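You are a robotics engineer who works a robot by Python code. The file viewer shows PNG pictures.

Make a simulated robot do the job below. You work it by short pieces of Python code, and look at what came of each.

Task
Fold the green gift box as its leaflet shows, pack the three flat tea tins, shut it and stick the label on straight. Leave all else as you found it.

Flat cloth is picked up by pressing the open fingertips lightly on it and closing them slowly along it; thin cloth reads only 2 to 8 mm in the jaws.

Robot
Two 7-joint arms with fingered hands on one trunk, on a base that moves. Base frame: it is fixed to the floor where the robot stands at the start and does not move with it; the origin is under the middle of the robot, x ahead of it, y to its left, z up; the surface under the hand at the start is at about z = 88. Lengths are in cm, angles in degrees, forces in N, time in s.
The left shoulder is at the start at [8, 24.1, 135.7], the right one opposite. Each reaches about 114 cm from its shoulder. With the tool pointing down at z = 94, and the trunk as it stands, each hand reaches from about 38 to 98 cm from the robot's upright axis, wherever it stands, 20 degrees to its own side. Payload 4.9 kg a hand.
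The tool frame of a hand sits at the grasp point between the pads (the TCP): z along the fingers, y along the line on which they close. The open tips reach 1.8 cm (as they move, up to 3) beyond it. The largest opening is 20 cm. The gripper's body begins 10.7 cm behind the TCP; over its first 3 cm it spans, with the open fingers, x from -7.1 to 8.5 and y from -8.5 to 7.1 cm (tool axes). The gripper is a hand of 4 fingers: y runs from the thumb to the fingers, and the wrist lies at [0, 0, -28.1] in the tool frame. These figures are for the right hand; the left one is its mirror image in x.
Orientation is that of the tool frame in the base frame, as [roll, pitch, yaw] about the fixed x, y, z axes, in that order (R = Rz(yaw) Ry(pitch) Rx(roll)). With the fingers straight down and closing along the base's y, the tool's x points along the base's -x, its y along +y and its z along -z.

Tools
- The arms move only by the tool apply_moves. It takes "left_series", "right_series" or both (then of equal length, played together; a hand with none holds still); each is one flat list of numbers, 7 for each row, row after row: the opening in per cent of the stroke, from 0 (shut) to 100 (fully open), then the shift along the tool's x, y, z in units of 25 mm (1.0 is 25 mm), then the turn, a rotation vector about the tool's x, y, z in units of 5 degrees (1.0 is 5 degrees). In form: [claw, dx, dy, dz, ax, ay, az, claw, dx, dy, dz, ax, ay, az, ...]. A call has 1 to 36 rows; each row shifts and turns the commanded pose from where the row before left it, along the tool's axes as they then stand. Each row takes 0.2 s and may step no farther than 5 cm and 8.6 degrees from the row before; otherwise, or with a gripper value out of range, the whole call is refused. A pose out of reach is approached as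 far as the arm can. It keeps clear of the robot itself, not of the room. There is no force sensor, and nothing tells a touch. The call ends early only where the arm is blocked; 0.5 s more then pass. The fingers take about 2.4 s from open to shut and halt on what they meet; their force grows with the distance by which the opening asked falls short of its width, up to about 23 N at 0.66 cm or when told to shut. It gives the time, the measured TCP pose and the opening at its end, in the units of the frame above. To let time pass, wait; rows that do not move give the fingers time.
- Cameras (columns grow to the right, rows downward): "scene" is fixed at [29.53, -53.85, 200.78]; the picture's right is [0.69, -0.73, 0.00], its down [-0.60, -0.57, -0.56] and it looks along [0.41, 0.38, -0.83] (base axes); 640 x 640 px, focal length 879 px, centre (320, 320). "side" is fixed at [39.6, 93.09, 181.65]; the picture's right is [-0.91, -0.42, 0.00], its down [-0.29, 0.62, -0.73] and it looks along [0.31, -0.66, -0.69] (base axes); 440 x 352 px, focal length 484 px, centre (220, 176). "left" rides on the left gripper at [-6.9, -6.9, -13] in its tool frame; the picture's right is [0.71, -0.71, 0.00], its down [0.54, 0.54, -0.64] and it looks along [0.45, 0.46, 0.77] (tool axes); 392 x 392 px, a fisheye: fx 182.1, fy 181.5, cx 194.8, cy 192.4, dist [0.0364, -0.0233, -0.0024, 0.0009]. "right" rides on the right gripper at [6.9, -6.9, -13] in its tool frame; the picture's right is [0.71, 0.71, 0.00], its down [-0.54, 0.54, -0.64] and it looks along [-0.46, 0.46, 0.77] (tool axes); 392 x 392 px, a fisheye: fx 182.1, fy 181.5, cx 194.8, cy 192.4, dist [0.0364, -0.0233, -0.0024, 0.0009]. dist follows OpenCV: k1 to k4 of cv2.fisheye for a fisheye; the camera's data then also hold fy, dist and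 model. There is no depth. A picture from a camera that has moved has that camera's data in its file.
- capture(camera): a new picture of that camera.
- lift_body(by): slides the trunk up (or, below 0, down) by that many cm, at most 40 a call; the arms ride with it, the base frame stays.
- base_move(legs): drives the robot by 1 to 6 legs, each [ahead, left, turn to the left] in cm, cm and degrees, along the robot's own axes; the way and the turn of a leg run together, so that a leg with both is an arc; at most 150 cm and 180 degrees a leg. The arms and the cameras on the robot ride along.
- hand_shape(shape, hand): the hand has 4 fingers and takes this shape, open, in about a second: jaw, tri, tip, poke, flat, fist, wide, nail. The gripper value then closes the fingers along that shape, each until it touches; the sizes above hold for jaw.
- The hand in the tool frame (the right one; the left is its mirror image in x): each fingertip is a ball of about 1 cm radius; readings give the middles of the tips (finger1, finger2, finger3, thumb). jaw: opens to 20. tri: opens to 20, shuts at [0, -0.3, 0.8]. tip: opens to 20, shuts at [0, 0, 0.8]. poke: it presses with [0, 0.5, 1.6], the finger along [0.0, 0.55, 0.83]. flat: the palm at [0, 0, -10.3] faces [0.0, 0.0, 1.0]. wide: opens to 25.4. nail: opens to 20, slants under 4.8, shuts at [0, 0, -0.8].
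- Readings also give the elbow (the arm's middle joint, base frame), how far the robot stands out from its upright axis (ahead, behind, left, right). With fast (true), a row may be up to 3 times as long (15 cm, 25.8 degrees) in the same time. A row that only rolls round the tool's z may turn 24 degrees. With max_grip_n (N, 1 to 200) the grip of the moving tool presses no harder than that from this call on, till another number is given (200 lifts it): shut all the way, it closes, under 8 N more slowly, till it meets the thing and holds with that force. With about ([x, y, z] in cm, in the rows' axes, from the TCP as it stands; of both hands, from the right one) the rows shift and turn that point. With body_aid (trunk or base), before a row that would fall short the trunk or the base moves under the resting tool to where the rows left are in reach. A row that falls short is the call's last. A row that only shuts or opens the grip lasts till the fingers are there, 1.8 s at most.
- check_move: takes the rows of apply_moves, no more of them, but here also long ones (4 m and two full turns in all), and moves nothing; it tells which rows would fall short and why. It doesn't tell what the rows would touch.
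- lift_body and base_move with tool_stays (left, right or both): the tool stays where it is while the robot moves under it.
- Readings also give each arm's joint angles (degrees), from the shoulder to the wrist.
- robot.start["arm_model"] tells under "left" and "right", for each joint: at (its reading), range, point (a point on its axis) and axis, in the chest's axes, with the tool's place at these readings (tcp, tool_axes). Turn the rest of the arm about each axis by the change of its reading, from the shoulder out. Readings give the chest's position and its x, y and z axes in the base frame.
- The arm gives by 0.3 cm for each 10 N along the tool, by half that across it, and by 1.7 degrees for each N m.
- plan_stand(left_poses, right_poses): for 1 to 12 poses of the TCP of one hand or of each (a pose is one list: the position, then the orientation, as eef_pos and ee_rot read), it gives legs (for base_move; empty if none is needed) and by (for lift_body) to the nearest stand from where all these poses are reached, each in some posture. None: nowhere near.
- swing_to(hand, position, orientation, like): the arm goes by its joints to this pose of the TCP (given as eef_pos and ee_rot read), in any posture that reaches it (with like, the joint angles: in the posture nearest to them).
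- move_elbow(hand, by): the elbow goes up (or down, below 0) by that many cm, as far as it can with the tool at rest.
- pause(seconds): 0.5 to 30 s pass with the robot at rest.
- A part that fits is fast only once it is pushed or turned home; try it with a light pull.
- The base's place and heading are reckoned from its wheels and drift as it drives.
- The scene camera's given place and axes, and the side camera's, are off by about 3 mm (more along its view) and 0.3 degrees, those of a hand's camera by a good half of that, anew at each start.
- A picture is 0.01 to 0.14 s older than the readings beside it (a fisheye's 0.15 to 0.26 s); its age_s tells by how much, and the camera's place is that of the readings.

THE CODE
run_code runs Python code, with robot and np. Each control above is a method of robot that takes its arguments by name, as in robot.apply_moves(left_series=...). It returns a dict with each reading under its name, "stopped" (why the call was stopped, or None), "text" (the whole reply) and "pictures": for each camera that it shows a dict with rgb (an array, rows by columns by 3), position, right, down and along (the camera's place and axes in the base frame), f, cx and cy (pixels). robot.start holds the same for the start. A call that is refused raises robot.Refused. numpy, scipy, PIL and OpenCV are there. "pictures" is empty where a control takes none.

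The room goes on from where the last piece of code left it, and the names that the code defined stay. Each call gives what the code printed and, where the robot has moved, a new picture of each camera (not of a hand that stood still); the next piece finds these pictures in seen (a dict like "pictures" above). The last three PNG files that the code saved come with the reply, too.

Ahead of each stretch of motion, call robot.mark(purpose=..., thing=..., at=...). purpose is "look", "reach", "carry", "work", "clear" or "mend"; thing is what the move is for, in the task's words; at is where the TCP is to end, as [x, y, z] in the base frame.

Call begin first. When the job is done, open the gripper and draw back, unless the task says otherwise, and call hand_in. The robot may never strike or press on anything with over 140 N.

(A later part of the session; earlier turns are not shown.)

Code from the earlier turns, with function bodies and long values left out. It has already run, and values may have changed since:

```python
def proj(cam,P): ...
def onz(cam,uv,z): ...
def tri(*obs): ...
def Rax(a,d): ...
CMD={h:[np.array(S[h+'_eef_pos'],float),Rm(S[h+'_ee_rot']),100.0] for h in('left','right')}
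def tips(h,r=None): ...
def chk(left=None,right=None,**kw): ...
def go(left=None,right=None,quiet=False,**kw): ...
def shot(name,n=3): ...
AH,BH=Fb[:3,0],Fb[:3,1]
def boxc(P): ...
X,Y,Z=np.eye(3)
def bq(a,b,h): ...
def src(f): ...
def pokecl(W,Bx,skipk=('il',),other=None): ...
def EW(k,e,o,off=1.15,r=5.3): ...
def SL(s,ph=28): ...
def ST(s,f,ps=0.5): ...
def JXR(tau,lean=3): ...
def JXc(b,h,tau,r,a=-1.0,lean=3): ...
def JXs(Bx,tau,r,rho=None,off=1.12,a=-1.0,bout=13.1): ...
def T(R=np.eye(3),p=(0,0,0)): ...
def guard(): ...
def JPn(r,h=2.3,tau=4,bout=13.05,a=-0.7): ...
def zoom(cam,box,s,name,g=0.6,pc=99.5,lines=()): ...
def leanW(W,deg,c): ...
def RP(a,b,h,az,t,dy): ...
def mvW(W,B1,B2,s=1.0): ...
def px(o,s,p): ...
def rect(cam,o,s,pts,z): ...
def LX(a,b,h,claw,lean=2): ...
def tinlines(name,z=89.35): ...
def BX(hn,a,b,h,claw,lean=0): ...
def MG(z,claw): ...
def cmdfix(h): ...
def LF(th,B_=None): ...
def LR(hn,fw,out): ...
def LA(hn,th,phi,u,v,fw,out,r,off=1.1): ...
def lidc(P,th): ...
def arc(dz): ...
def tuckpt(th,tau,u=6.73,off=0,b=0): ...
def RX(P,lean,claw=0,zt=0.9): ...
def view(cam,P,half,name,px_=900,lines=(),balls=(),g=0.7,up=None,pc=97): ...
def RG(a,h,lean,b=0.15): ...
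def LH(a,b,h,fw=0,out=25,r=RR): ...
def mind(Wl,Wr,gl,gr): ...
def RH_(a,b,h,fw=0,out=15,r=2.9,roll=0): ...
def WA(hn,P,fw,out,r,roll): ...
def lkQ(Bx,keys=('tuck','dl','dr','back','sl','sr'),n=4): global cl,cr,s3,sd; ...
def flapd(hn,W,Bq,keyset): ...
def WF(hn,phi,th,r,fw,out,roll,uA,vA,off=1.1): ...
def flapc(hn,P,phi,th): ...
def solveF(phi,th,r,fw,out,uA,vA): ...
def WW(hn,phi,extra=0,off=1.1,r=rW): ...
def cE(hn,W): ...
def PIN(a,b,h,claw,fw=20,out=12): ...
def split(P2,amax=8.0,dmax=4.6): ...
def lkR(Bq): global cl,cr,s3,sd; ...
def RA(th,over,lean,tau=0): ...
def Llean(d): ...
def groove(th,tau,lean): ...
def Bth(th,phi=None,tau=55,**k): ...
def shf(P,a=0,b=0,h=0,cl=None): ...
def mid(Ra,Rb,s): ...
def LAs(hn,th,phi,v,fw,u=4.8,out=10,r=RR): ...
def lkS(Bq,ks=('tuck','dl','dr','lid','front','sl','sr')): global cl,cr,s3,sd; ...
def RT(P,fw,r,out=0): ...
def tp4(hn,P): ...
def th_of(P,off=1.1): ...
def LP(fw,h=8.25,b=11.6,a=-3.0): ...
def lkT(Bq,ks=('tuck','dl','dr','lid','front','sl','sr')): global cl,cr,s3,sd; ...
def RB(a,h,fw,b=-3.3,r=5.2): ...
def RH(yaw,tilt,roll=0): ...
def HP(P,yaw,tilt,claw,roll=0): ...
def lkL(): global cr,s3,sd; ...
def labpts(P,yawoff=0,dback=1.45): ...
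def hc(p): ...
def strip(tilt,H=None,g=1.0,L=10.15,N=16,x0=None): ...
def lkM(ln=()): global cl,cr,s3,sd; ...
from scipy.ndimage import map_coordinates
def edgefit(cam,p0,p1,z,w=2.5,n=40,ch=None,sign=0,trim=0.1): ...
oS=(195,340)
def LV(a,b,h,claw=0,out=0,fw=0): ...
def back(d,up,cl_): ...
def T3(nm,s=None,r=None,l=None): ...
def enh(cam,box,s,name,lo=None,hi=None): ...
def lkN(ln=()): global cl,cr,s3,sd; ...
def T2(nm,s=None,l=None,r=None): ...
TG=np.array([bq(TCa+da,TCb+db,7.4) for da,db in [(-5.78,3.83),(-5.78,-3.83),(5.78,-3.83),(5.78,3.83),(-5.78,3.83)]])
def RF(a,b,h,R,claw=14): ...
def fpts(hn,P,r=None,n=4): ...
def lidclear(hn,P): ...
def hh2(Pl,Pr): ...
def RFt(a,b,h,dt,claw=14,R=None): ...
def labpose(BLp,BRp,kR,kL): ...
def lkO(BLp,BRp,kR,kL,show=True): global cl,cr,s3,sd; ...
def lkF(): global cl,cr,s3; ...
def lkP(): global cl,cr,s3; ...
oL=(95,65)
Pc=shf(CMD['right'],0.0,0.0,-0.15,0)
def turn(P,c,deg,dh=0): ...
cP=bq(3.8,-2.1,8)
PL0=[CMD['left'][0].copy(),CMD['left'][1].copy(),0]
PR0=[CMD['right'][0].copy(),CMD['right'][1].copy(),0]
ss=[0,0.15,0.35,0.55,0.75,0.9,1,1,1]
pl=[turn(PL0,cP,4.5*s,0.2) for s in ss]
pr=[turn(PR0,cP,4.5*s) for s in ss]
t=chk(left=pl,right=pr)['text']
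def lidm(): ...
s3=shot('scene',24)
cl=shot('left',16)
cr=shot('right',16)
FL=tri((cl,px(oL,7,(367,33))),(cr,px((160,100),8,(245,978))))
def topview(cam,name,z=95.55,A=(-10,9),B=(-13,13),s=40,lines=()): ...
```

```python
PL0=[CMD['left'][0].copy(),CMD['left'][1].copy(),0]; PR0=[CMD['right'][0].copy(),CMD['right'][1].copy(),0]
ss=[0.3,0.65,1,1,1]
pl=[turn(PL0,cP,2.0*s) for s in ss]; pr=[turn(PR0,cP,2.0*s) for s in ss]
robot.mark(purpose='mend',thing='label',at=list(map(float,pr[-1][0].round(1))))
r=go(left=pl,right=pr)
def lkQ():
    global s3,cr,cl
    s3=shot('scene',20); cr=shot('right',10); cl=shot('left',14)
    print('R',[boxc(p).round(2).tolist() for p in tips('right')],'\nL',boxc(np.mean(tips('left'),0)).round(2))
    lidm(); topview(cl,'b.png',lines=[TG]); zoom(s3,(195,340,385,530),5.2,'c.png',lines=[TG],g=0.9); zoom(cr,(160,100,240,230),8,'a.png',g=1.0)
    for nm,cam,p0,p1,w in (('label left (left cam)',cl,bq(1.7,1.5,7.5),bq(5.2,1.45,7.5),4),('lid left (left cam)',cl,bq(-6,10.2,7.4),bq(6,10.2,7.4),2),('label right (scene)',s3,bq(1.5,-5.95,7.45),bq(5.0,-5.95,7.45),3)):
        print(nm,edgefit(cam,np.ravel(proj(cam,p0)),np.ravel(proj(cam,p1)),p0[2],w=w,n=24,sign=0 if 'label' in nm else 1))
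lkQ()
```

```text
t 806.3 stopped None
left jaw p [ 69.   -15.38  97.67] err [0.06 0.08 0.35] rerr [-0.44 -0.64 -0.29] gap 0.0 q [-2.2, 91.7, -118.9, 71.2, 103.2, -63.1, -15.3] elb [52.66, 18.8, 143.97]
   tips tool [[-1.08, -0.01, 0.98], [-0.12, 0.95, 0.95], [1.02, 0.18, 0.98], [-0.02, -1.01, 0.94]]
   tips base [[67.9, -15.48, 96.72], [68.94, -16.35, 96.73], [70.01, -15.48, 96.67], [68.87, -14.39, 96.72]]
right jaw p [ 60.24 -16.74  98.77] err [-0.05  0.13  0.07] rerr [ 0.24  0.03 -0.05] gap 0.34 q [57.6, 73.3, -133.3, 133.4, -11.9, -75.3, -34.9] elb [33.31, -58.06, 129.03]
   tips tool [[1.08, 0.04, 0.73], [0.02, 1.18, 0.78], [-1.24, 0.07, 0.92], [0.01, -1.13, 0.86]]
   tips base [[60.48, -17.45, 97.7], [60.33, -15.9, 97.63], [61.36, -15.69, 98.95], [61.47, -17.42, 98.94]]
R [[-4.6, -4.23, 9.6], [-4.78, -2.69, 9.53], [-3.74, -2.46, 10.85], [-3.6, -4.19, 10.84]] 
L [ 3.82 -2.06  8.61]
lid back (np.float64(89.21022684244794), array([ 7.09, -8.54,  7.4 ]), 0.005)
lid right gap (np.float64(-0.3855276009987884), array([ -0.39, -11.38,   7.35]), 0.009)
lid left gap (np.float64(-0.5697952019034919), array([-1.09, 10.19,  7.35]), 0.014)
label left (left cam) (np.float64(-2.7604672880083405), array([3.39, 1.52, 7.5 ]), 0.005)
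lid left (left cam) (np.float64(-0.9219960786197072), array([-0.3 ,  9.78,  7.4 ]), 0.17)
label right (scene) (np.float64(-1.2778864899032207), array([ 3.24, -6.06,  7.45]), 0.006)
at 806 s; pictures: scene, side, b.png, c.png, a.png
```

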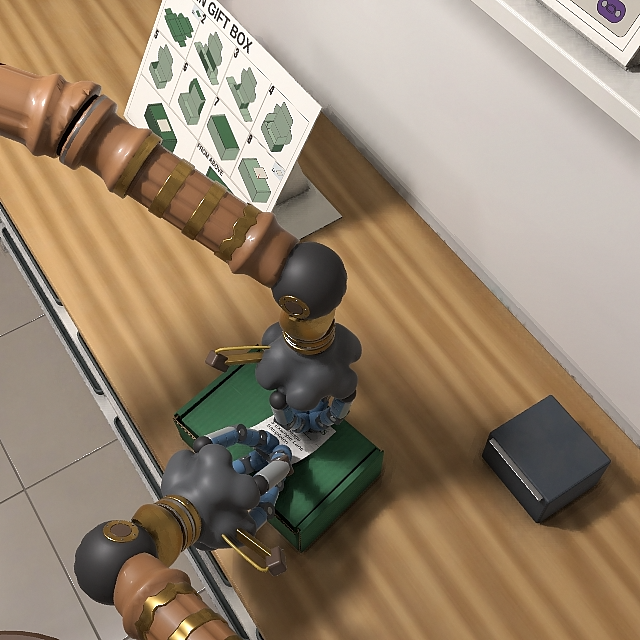

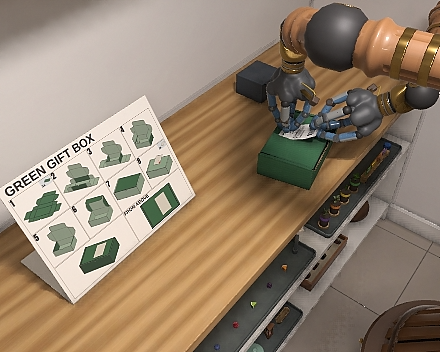

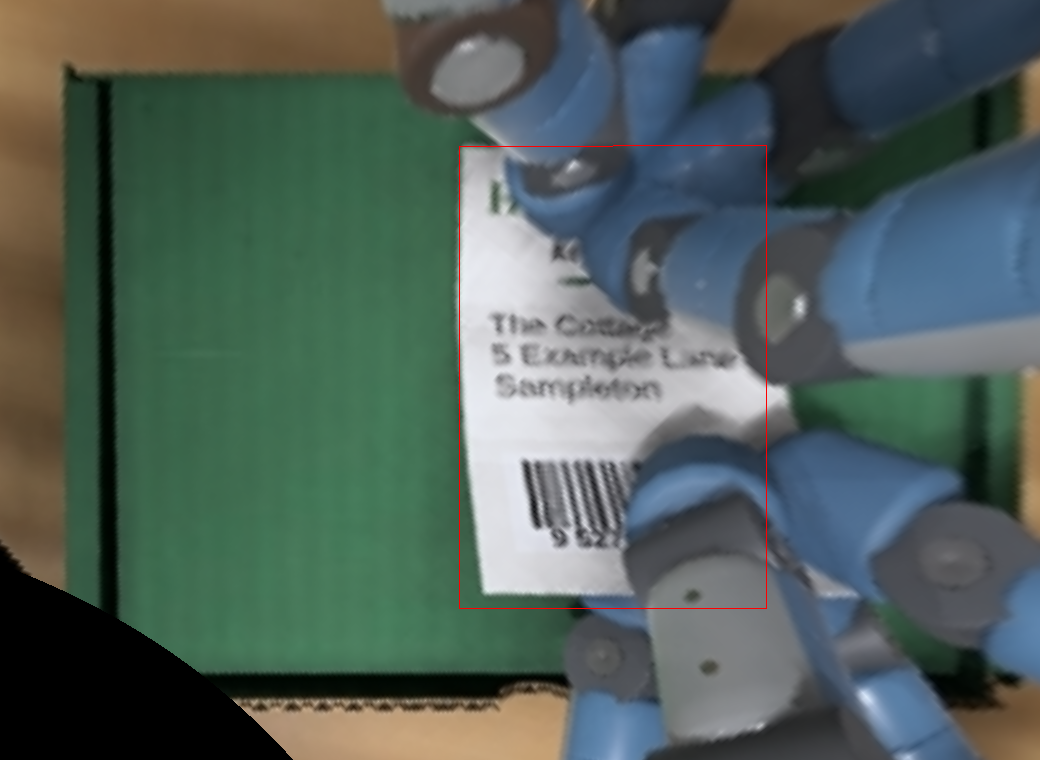

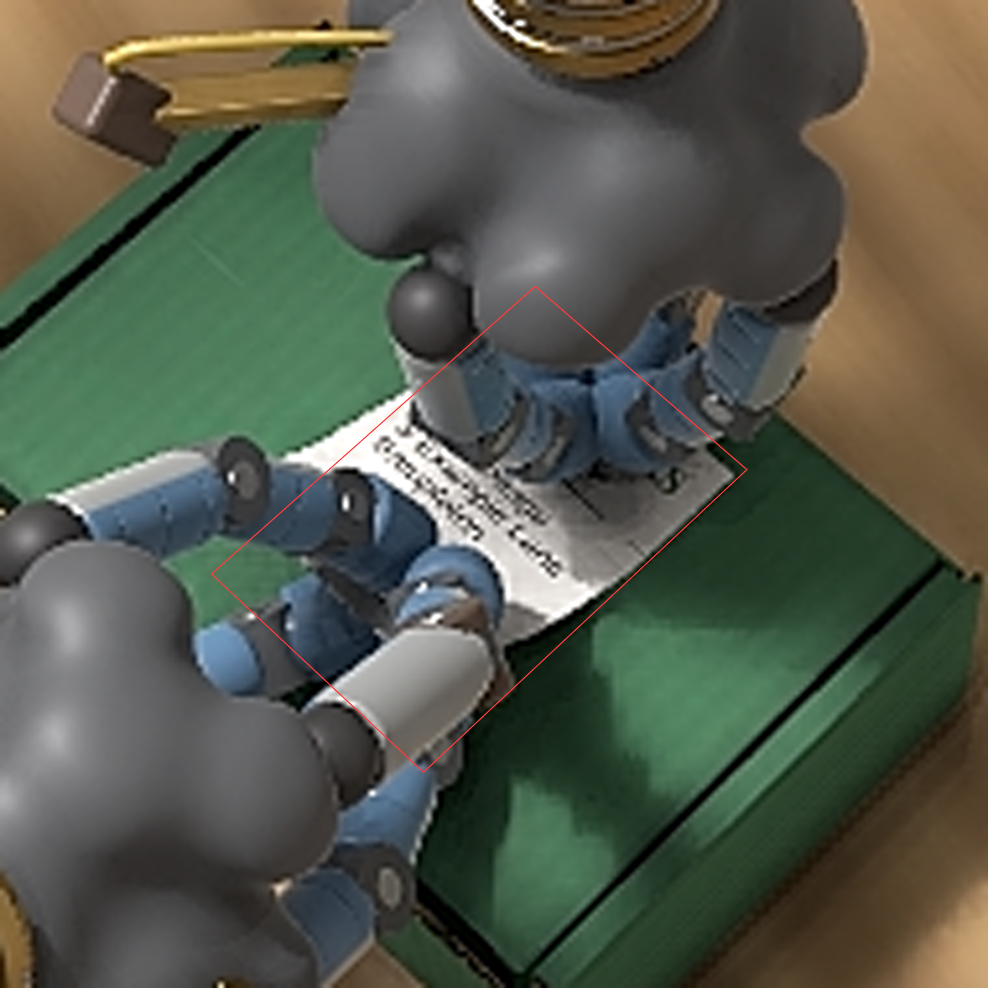

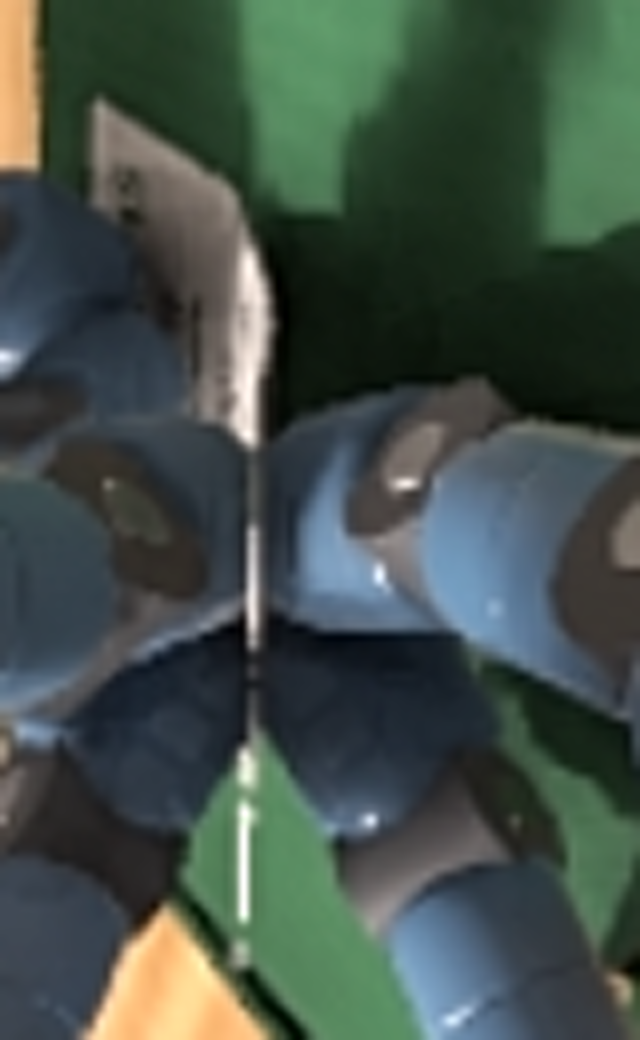

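```python
PLp=shf(CMD['left'],0,0,-0.3); PRs=shf(CMD['right'],0.15,0.15,-0.05,0); PRo=shf(PRs,0,0,0,4.5)
robot.mark(purpose='work',thing='label',at=list(map(float,PLp[0].round(1))))
r=go(left=[PLp]*4,right=[shf(CMD['right'],0.08,0.08,0,0)]+[PRs]*3,quiet=True)
robot.mark(purpose='clear',thing='label',at=list(map(float,PRo[0].round(1))))
r=go(right=[PRo]*3)
lkQ()
```

```text
t 808.8 stopped None
right jaw p [ 60.43 -16.64  98.72] err [-0.02  0.09  0.07] rerr [0.27 0.1  0.11] gap 0.8 q [57.3, 73.2, -133.1, 133.0, -11.7, -75.1, -34.9] elb [33.07, -57.78, 128.77]
   tips tool [[1.38, 0.03, 0.8], [0.0, 1.49, 0.77], [-1.48, 0.03, 0.82], [0.01, -1.26, 0.76]]
   tips base [[60.63, -17.57, 97.44], [60.37, -15.58, 97.42], [61.56, -15.45, 99.12], [61.64, -17.42, 99.02]]
R [[-4.44, -4.35, 9.34], [-4.74, -2.36, 9.32], [-3.55, -2.21, 11.02], [-3.43, -4.18, 10.92]] 
L [ 3.84 -2.04  8.58]
lid back (np.float64(89.18669346763274), array([ 7.09, -8.54,  7.4 ]), 0.007)
lid right gap (np.float64(-0.3660453090684919), array([ -0.39, -11.38,   7.35]), 0.01)
lid left gap (np.float64(-0.5724527969112873), array([-1.09, 10.19,  7.35]), 0.015)
label left (left cam) (np.float64(-2.455962030521597), array([3.39, 1.52, 7.5 ]), 0.008)
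lid left (left cam) (np.float64(-0.9770171405599675), array([-0.3 ,  9.78,  7.4 ]), 0.166)
label right (scene) (np.float64(-1.2992269225025943), array([ 3.24, -6.06,  7.45]), 0.006)
at 809 s; pictures: scene, right, side, b.png, c.png, a.png
```

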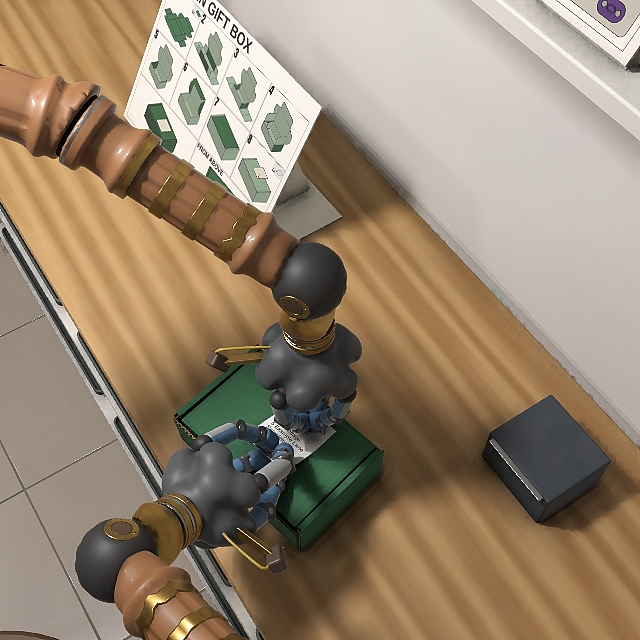

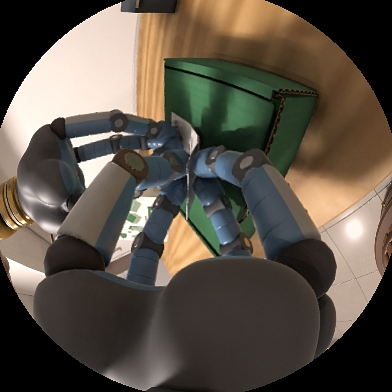

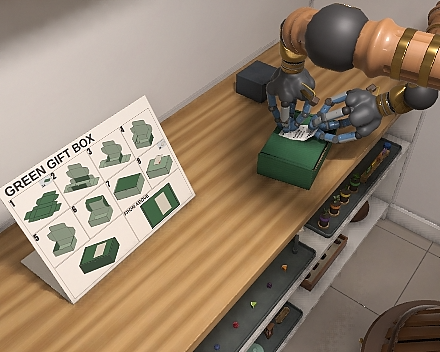

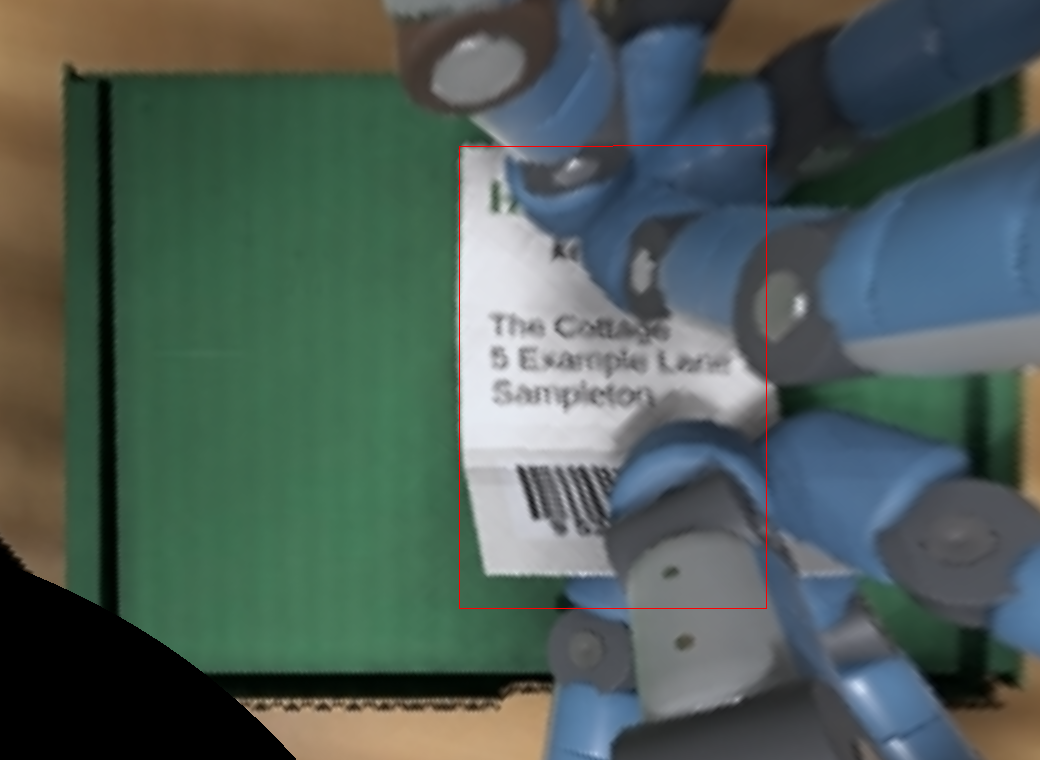

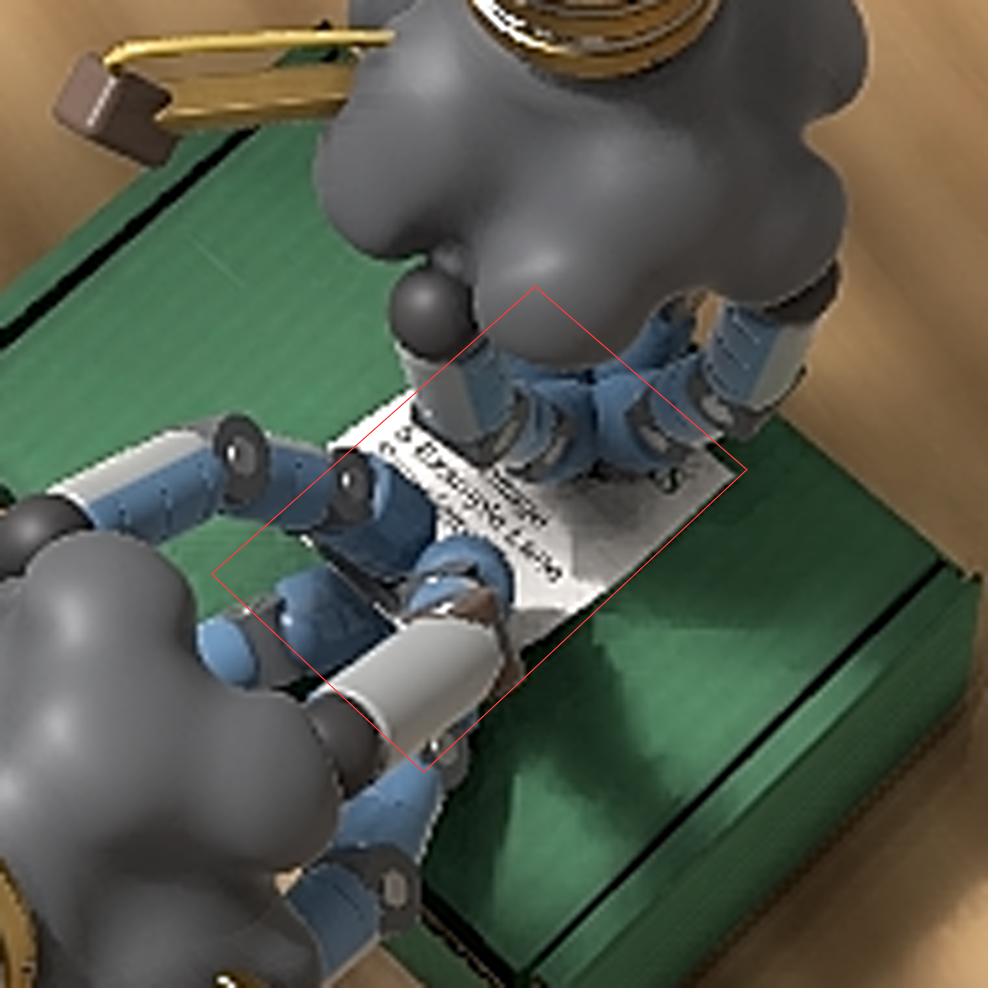

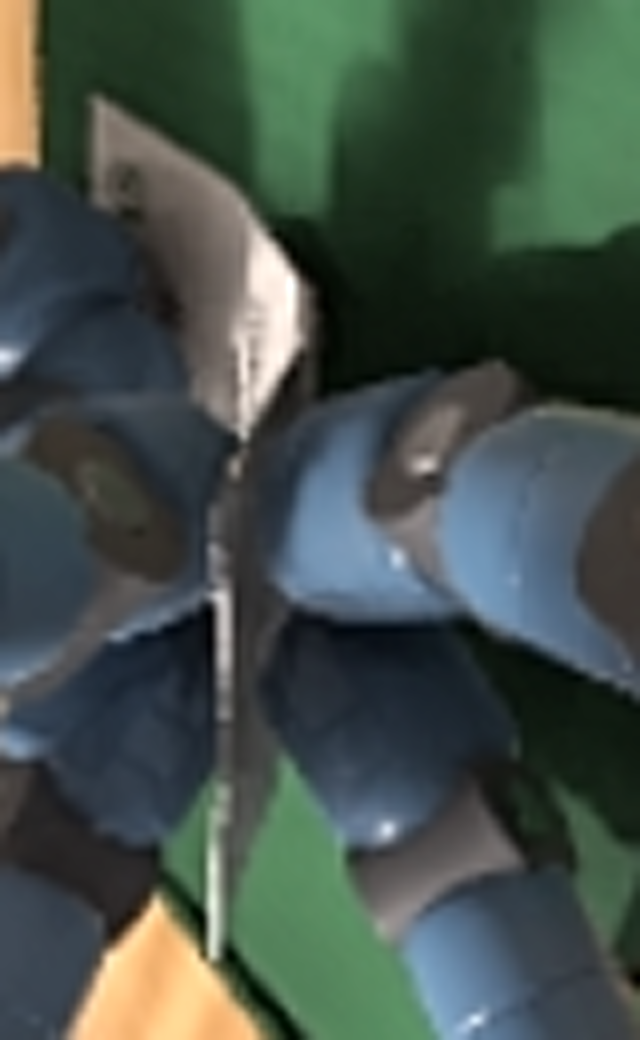

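```python
P0=[CMD['right'][0].copy(),CMD['right'][1],CMD['right'][2]]
pr=[shf(P0,-0.8*s,0,-0.1*s) for s in (0.25,0.5,0.75,1,1)]
robot.mark(purpose='clear',thing='label',at=list(map(float,pr[-1][0].round(1))))
r=go(right=pr)
lkQ()
```

```text
t 810.2 stopped None
right jaw p [ 59.49 -16.83  98.43] err [-0.16 -0.12 -0.12] rerr [0.27 0.1  0.11] gap 0.8 q [57.8, 73.0, -134.1, 133.8, -12.7, -75.7, -34.8] elb [32.54, -58.01, 128.82]
   tips tool [[1.53, -0.13, 0.84], [0.0, 1.49, 0.77], [-1.48, 0.03, 0.82], [-0.01, -1.42, 0.81]]
   tips base [[59.75, -17.98, 97.13], [59.43, -15.77, 97.13], [60.62, -15.64, 98.83], [60.83, -17.69, 98.81]]
R [[-5.31, -4.77, 9.03], [-5.68, -2.57, 9.03], [-4.48, -2.42, 10.73], [-4.25, -4.47, 10.71]] 
L [ 3.84 -2.05  8.58]
lid back (np.float64(89.16003431185564), array([ 7.09, -8.54,  7.4 ]), 0.005)
lid right gap (np.float64(-0.3713055857712306), array([ -0.39, -11.38,   7.35]), 0.008)
lid left gap (np.float64(-0.5929934119733982), array([-1.09, 10.19,  7.35]), 0.016)
label left (left cam) (np.float64(-2.6421887765098364), array([3.39, 1.52, 7.5 ]), 0.009)
lid left (left cam) (np.float64(-0.9983197112480523), array([-0.3 ,  9.78,  7.4 ]), 0.168)
label right (scene) (np.float64(-1.3066478208823253), array([ 3.24, -6.06,  7.45]), 0.006)
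at 810 s; pictures: scene, right, side, b.png, c.png, a.png
```

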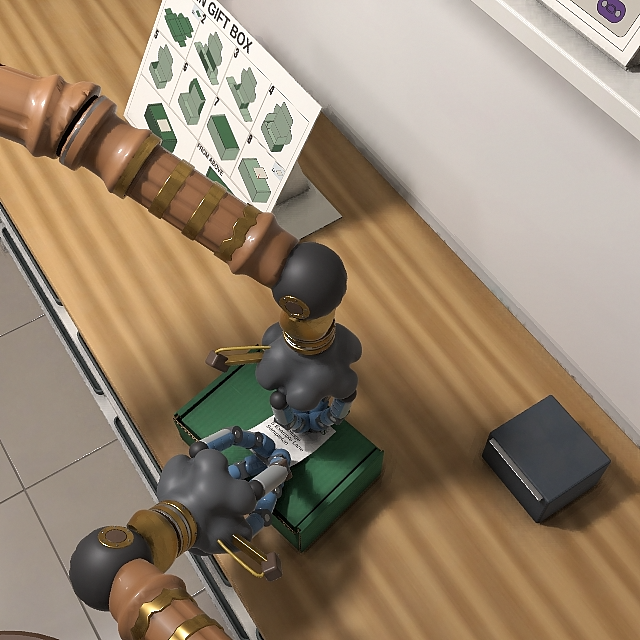

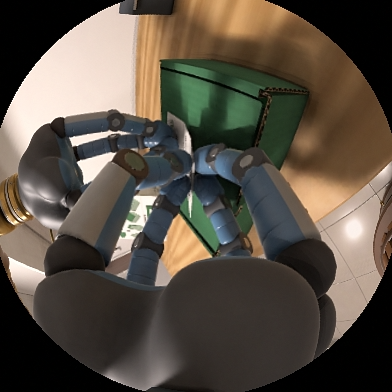

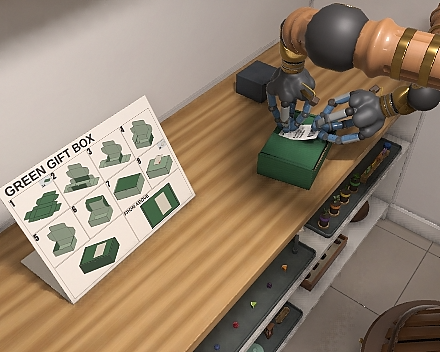

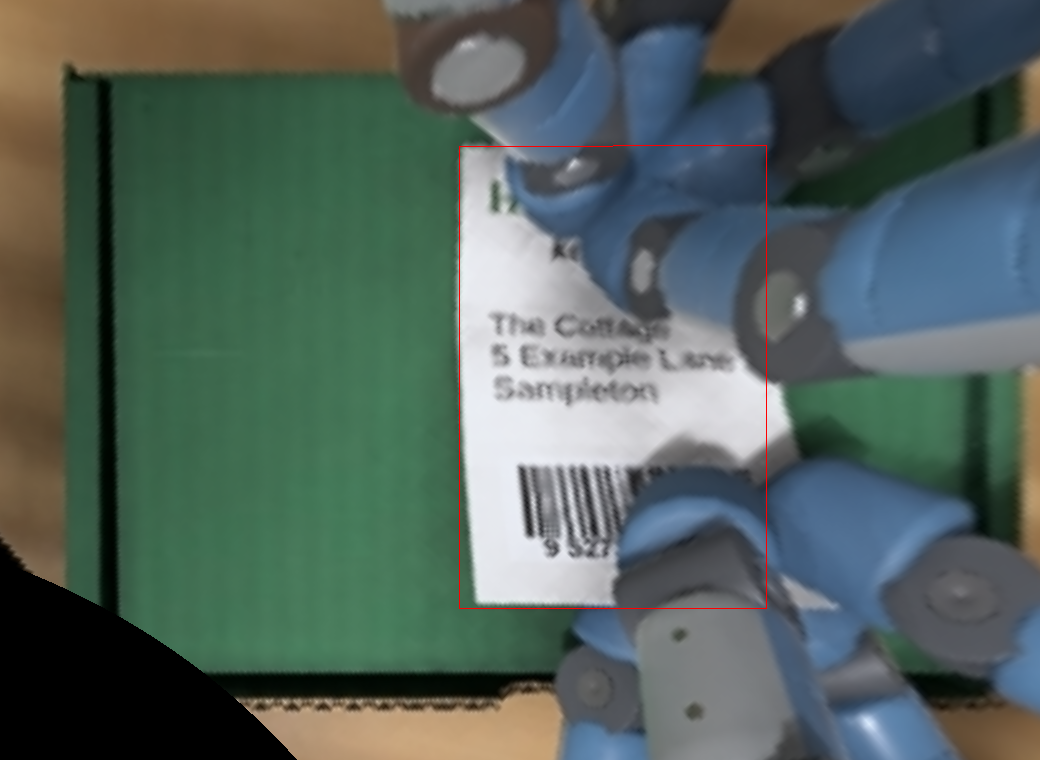

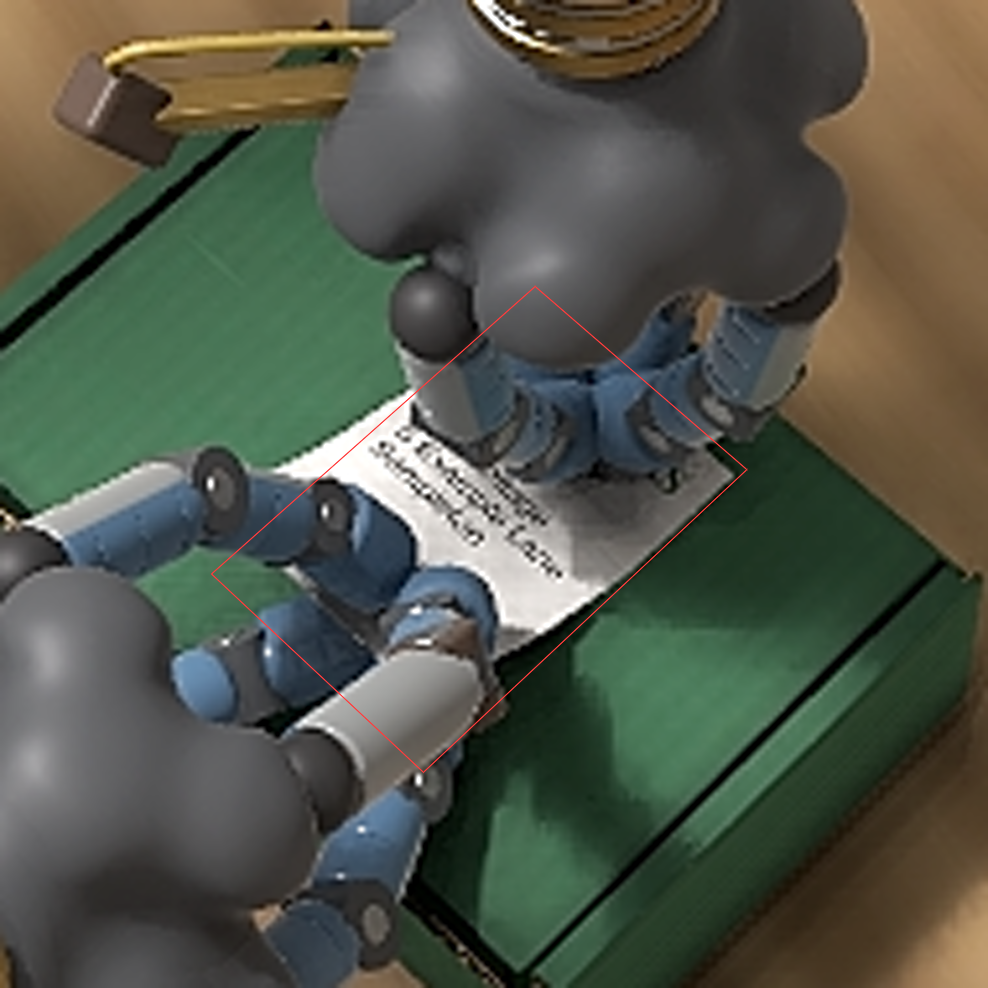

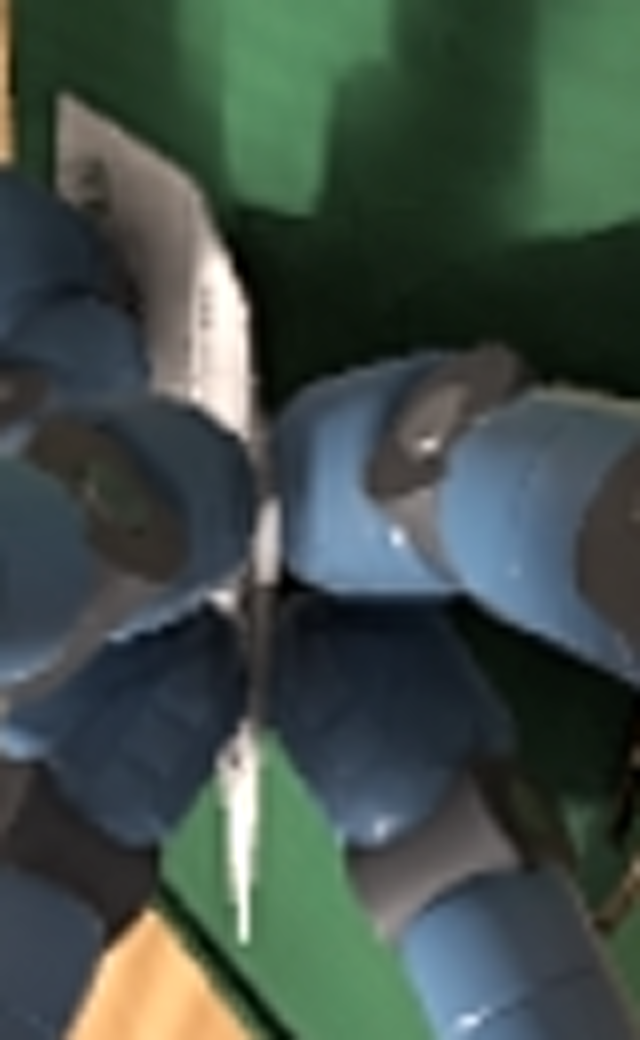

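```python
P0=[CMD['right'][0].copy(),CMD['right'][1],CMD['right'][2]]
pr=[shf(P0,-0.7*s,0,0) for s in (0.25,0.5,0.75,1,1)]
r=go(right=pr)
lkQ()
```

```text
t 811.4 stopped None
right jaw p [ 59.16 -16.67  98.51] err [ 0.21  0.03 -0.04] rerr [0.27 0.1  0.11] gap 0.93 q [58.0, 72.8, -134.6, 134.4, -13.2, -76.3, -34.8] elb [32.53, -57.67, 128.71]
   tips tool [[1.64, 0.0, 0.76], [0.0, 1.49, 0.77], [-1.48, 0.03, 0.82], [-0.01, -1.42, 0.81]]
   tips base [[59.26, -17.82, 97.12], [59.1, -15.61, 97.21], [60.29, -15.48, 98.91], [60.5, -17.53, 98.89]]
R [[-5.81, -4.62, 9.02], [-6.01, -2.42, 9.11], [-4.82, -2.26, 10.81], [-4.58, -4.31, 10.79]] 
L [ 3.84 -2.05  8.58]
lid back (np.float64(89.00829424759351), array([ 7.09, -8.54,  7.4 ]), 0.005)
lid right gap (np.float64(-0.38696501227577157), array([ -0.39, -11.38,   7.35]), 0.008)
lid left gap (np.float64(-0.5927647842967184), array([-1.09, 10.19,  7.35]), 0.016)
label left (left cam) (np.float64(-2.5499771631258383), array([3.39, 1.52, 7.5 ]), 0.009)
lid left (left cam) (np.float64(-1.1391751154273224), array([-0.3 ,  9.78,  7.4 ]), 0.168)
label right (scene) (np.float64(-1.3987213538790566), array([ 3.24, -6.07,  7.45]), 0.006)
at 811 s; pictures: scene, right, side, b.png, c.png, a.png
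```

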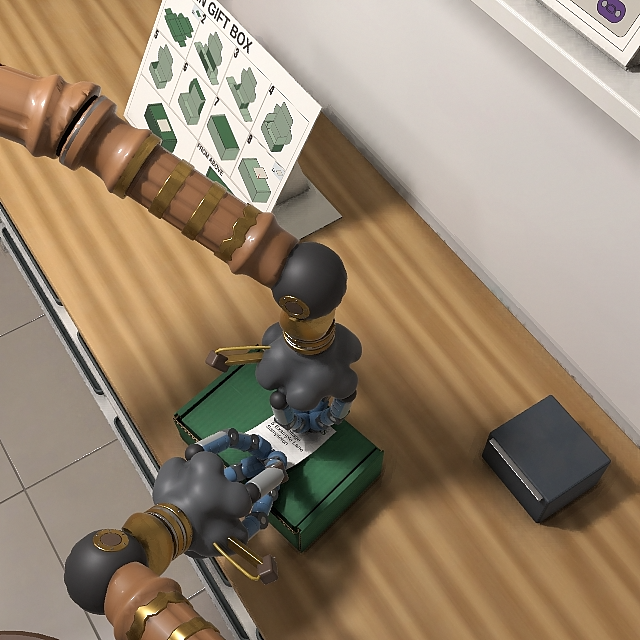

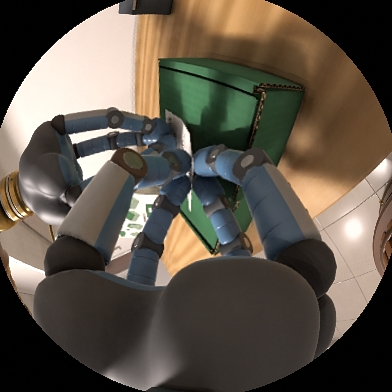

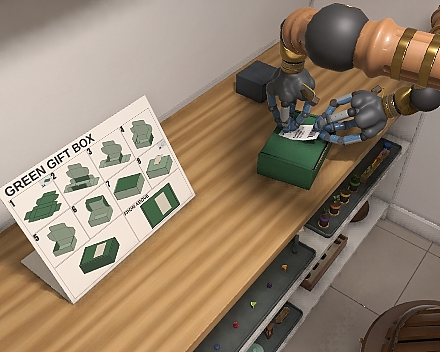

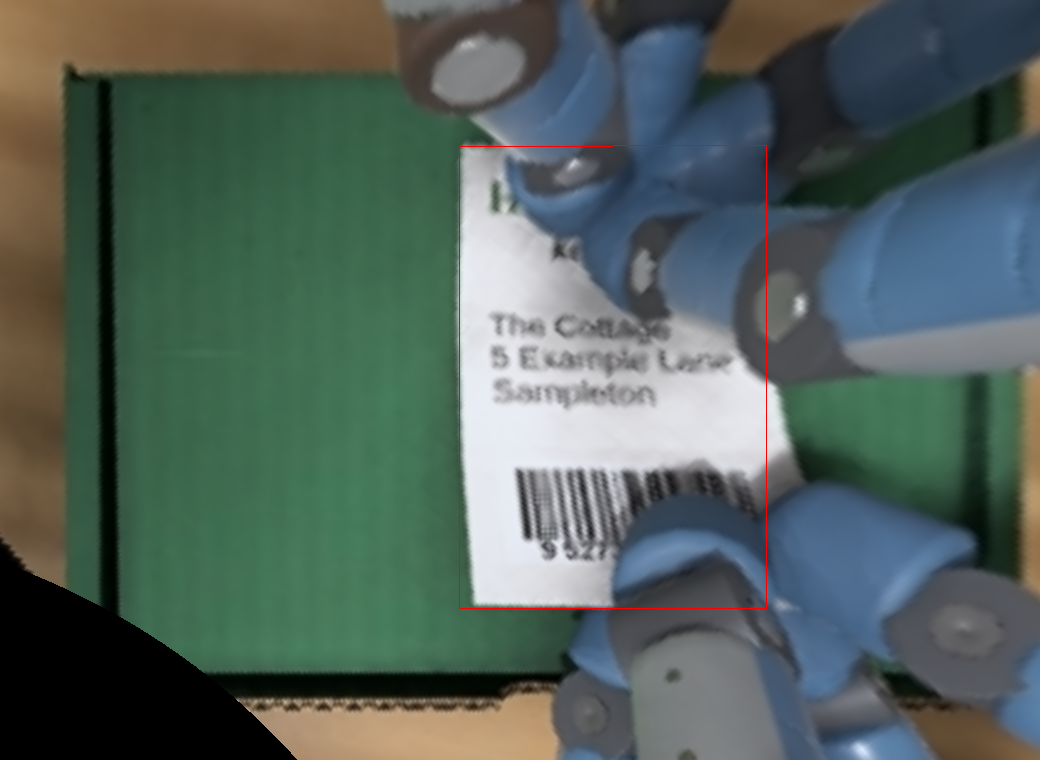

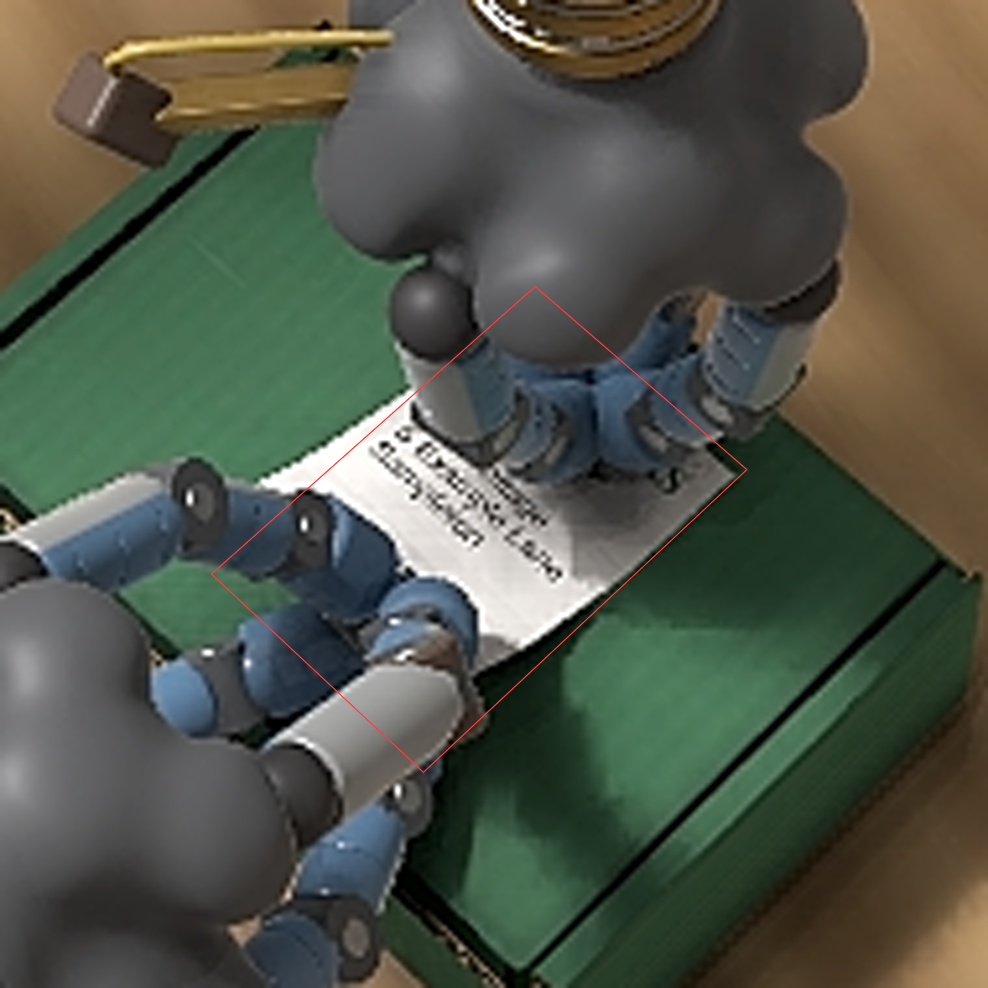

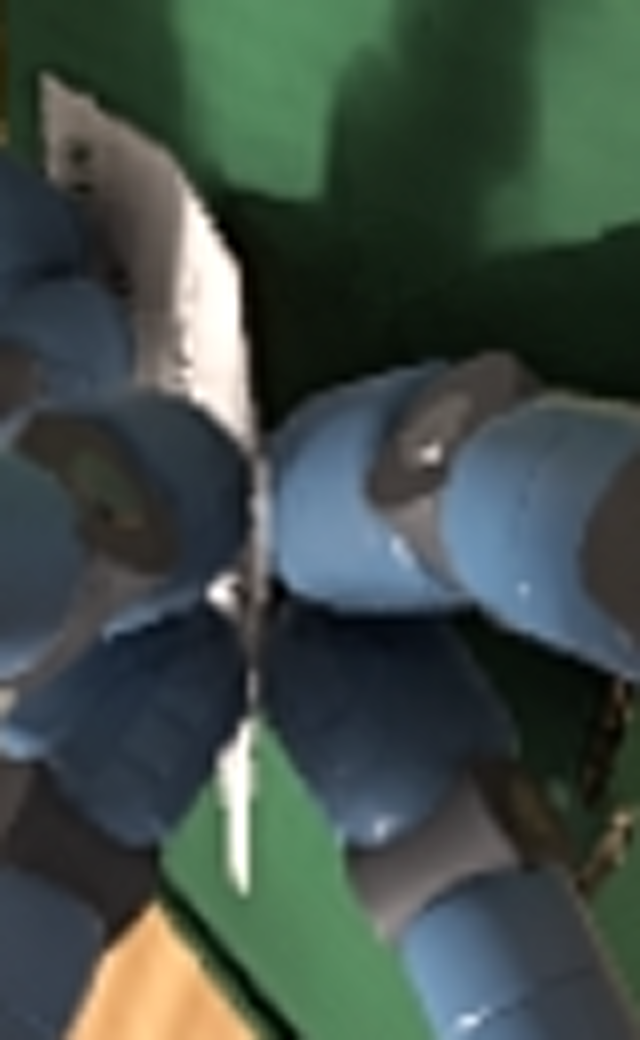

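```python
P0=[CMD['right'][0].copy(),CMD['right'][1],CMD['right'][2]]
pr=[shf(P0,-1.1*s,0,0) for s in (0.2,0.4,0.6,0.8,1,1)]
r=go(right=pr)
lkQ()
```

```text
t 812.7 stopped None
right jaw p [ 57.92 -16.67  98.6 ] err [0.07 0.01 0.05] rerr [0.27 0.1  0.11] gap 0.93 q [58.4, 72.4, -135.7, 135.5, -14.3, -77.6, -34.7] elb [32.39, -58.12, 128.48]
   tips tool [[1.64, 0.0, 0.76], [0.0, 1.49, 0.77], [-1.48, 0.03, 0.82], [-0.01, -1.42, 0.81]]
   tips base [[58.02, -17.82, 97.21], [57.86, -15.61, 97.3], [59.05, -15.48, 99.0], [59.26, -17.53, 98.98]]
R [[-7.05, -4.64, 9.11], [-7.25, -2.44, 9.2], [-6.06, -2.28, 10.9], [-5.82, -4.33, 10.88]] 
L [ 3.84 -2.05  8.58]
lid back (np.float64(89.05536136758182), array([ 7.1 , -8.54,  7.4 ]), 0.008)
lid right gap (np.float64(-0.3438193947186937), array([ -0.39, -11.39,   7.35]), 0.007)
lid left gap (np.float64(-0.5974172968178485), array([-1.09, 10.19,  7.35]), 0.016)
label left (left cam) (np.float64(-2.4963645745662233), array([3.39, 1.51, 7.5 ]), 0.007)
lid left (left cam) (np.float64(-1.0376269478484543), array([-0.3 ,  9.77,  7.4 ]), 0.167)
label right (scene) (np.float64(-1.4139900535866061), array([ 3.24, -6.06,  7.45]), 0.005)
at 813 s; pictures: scene, right, side, b.png, c.png, a.png
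```

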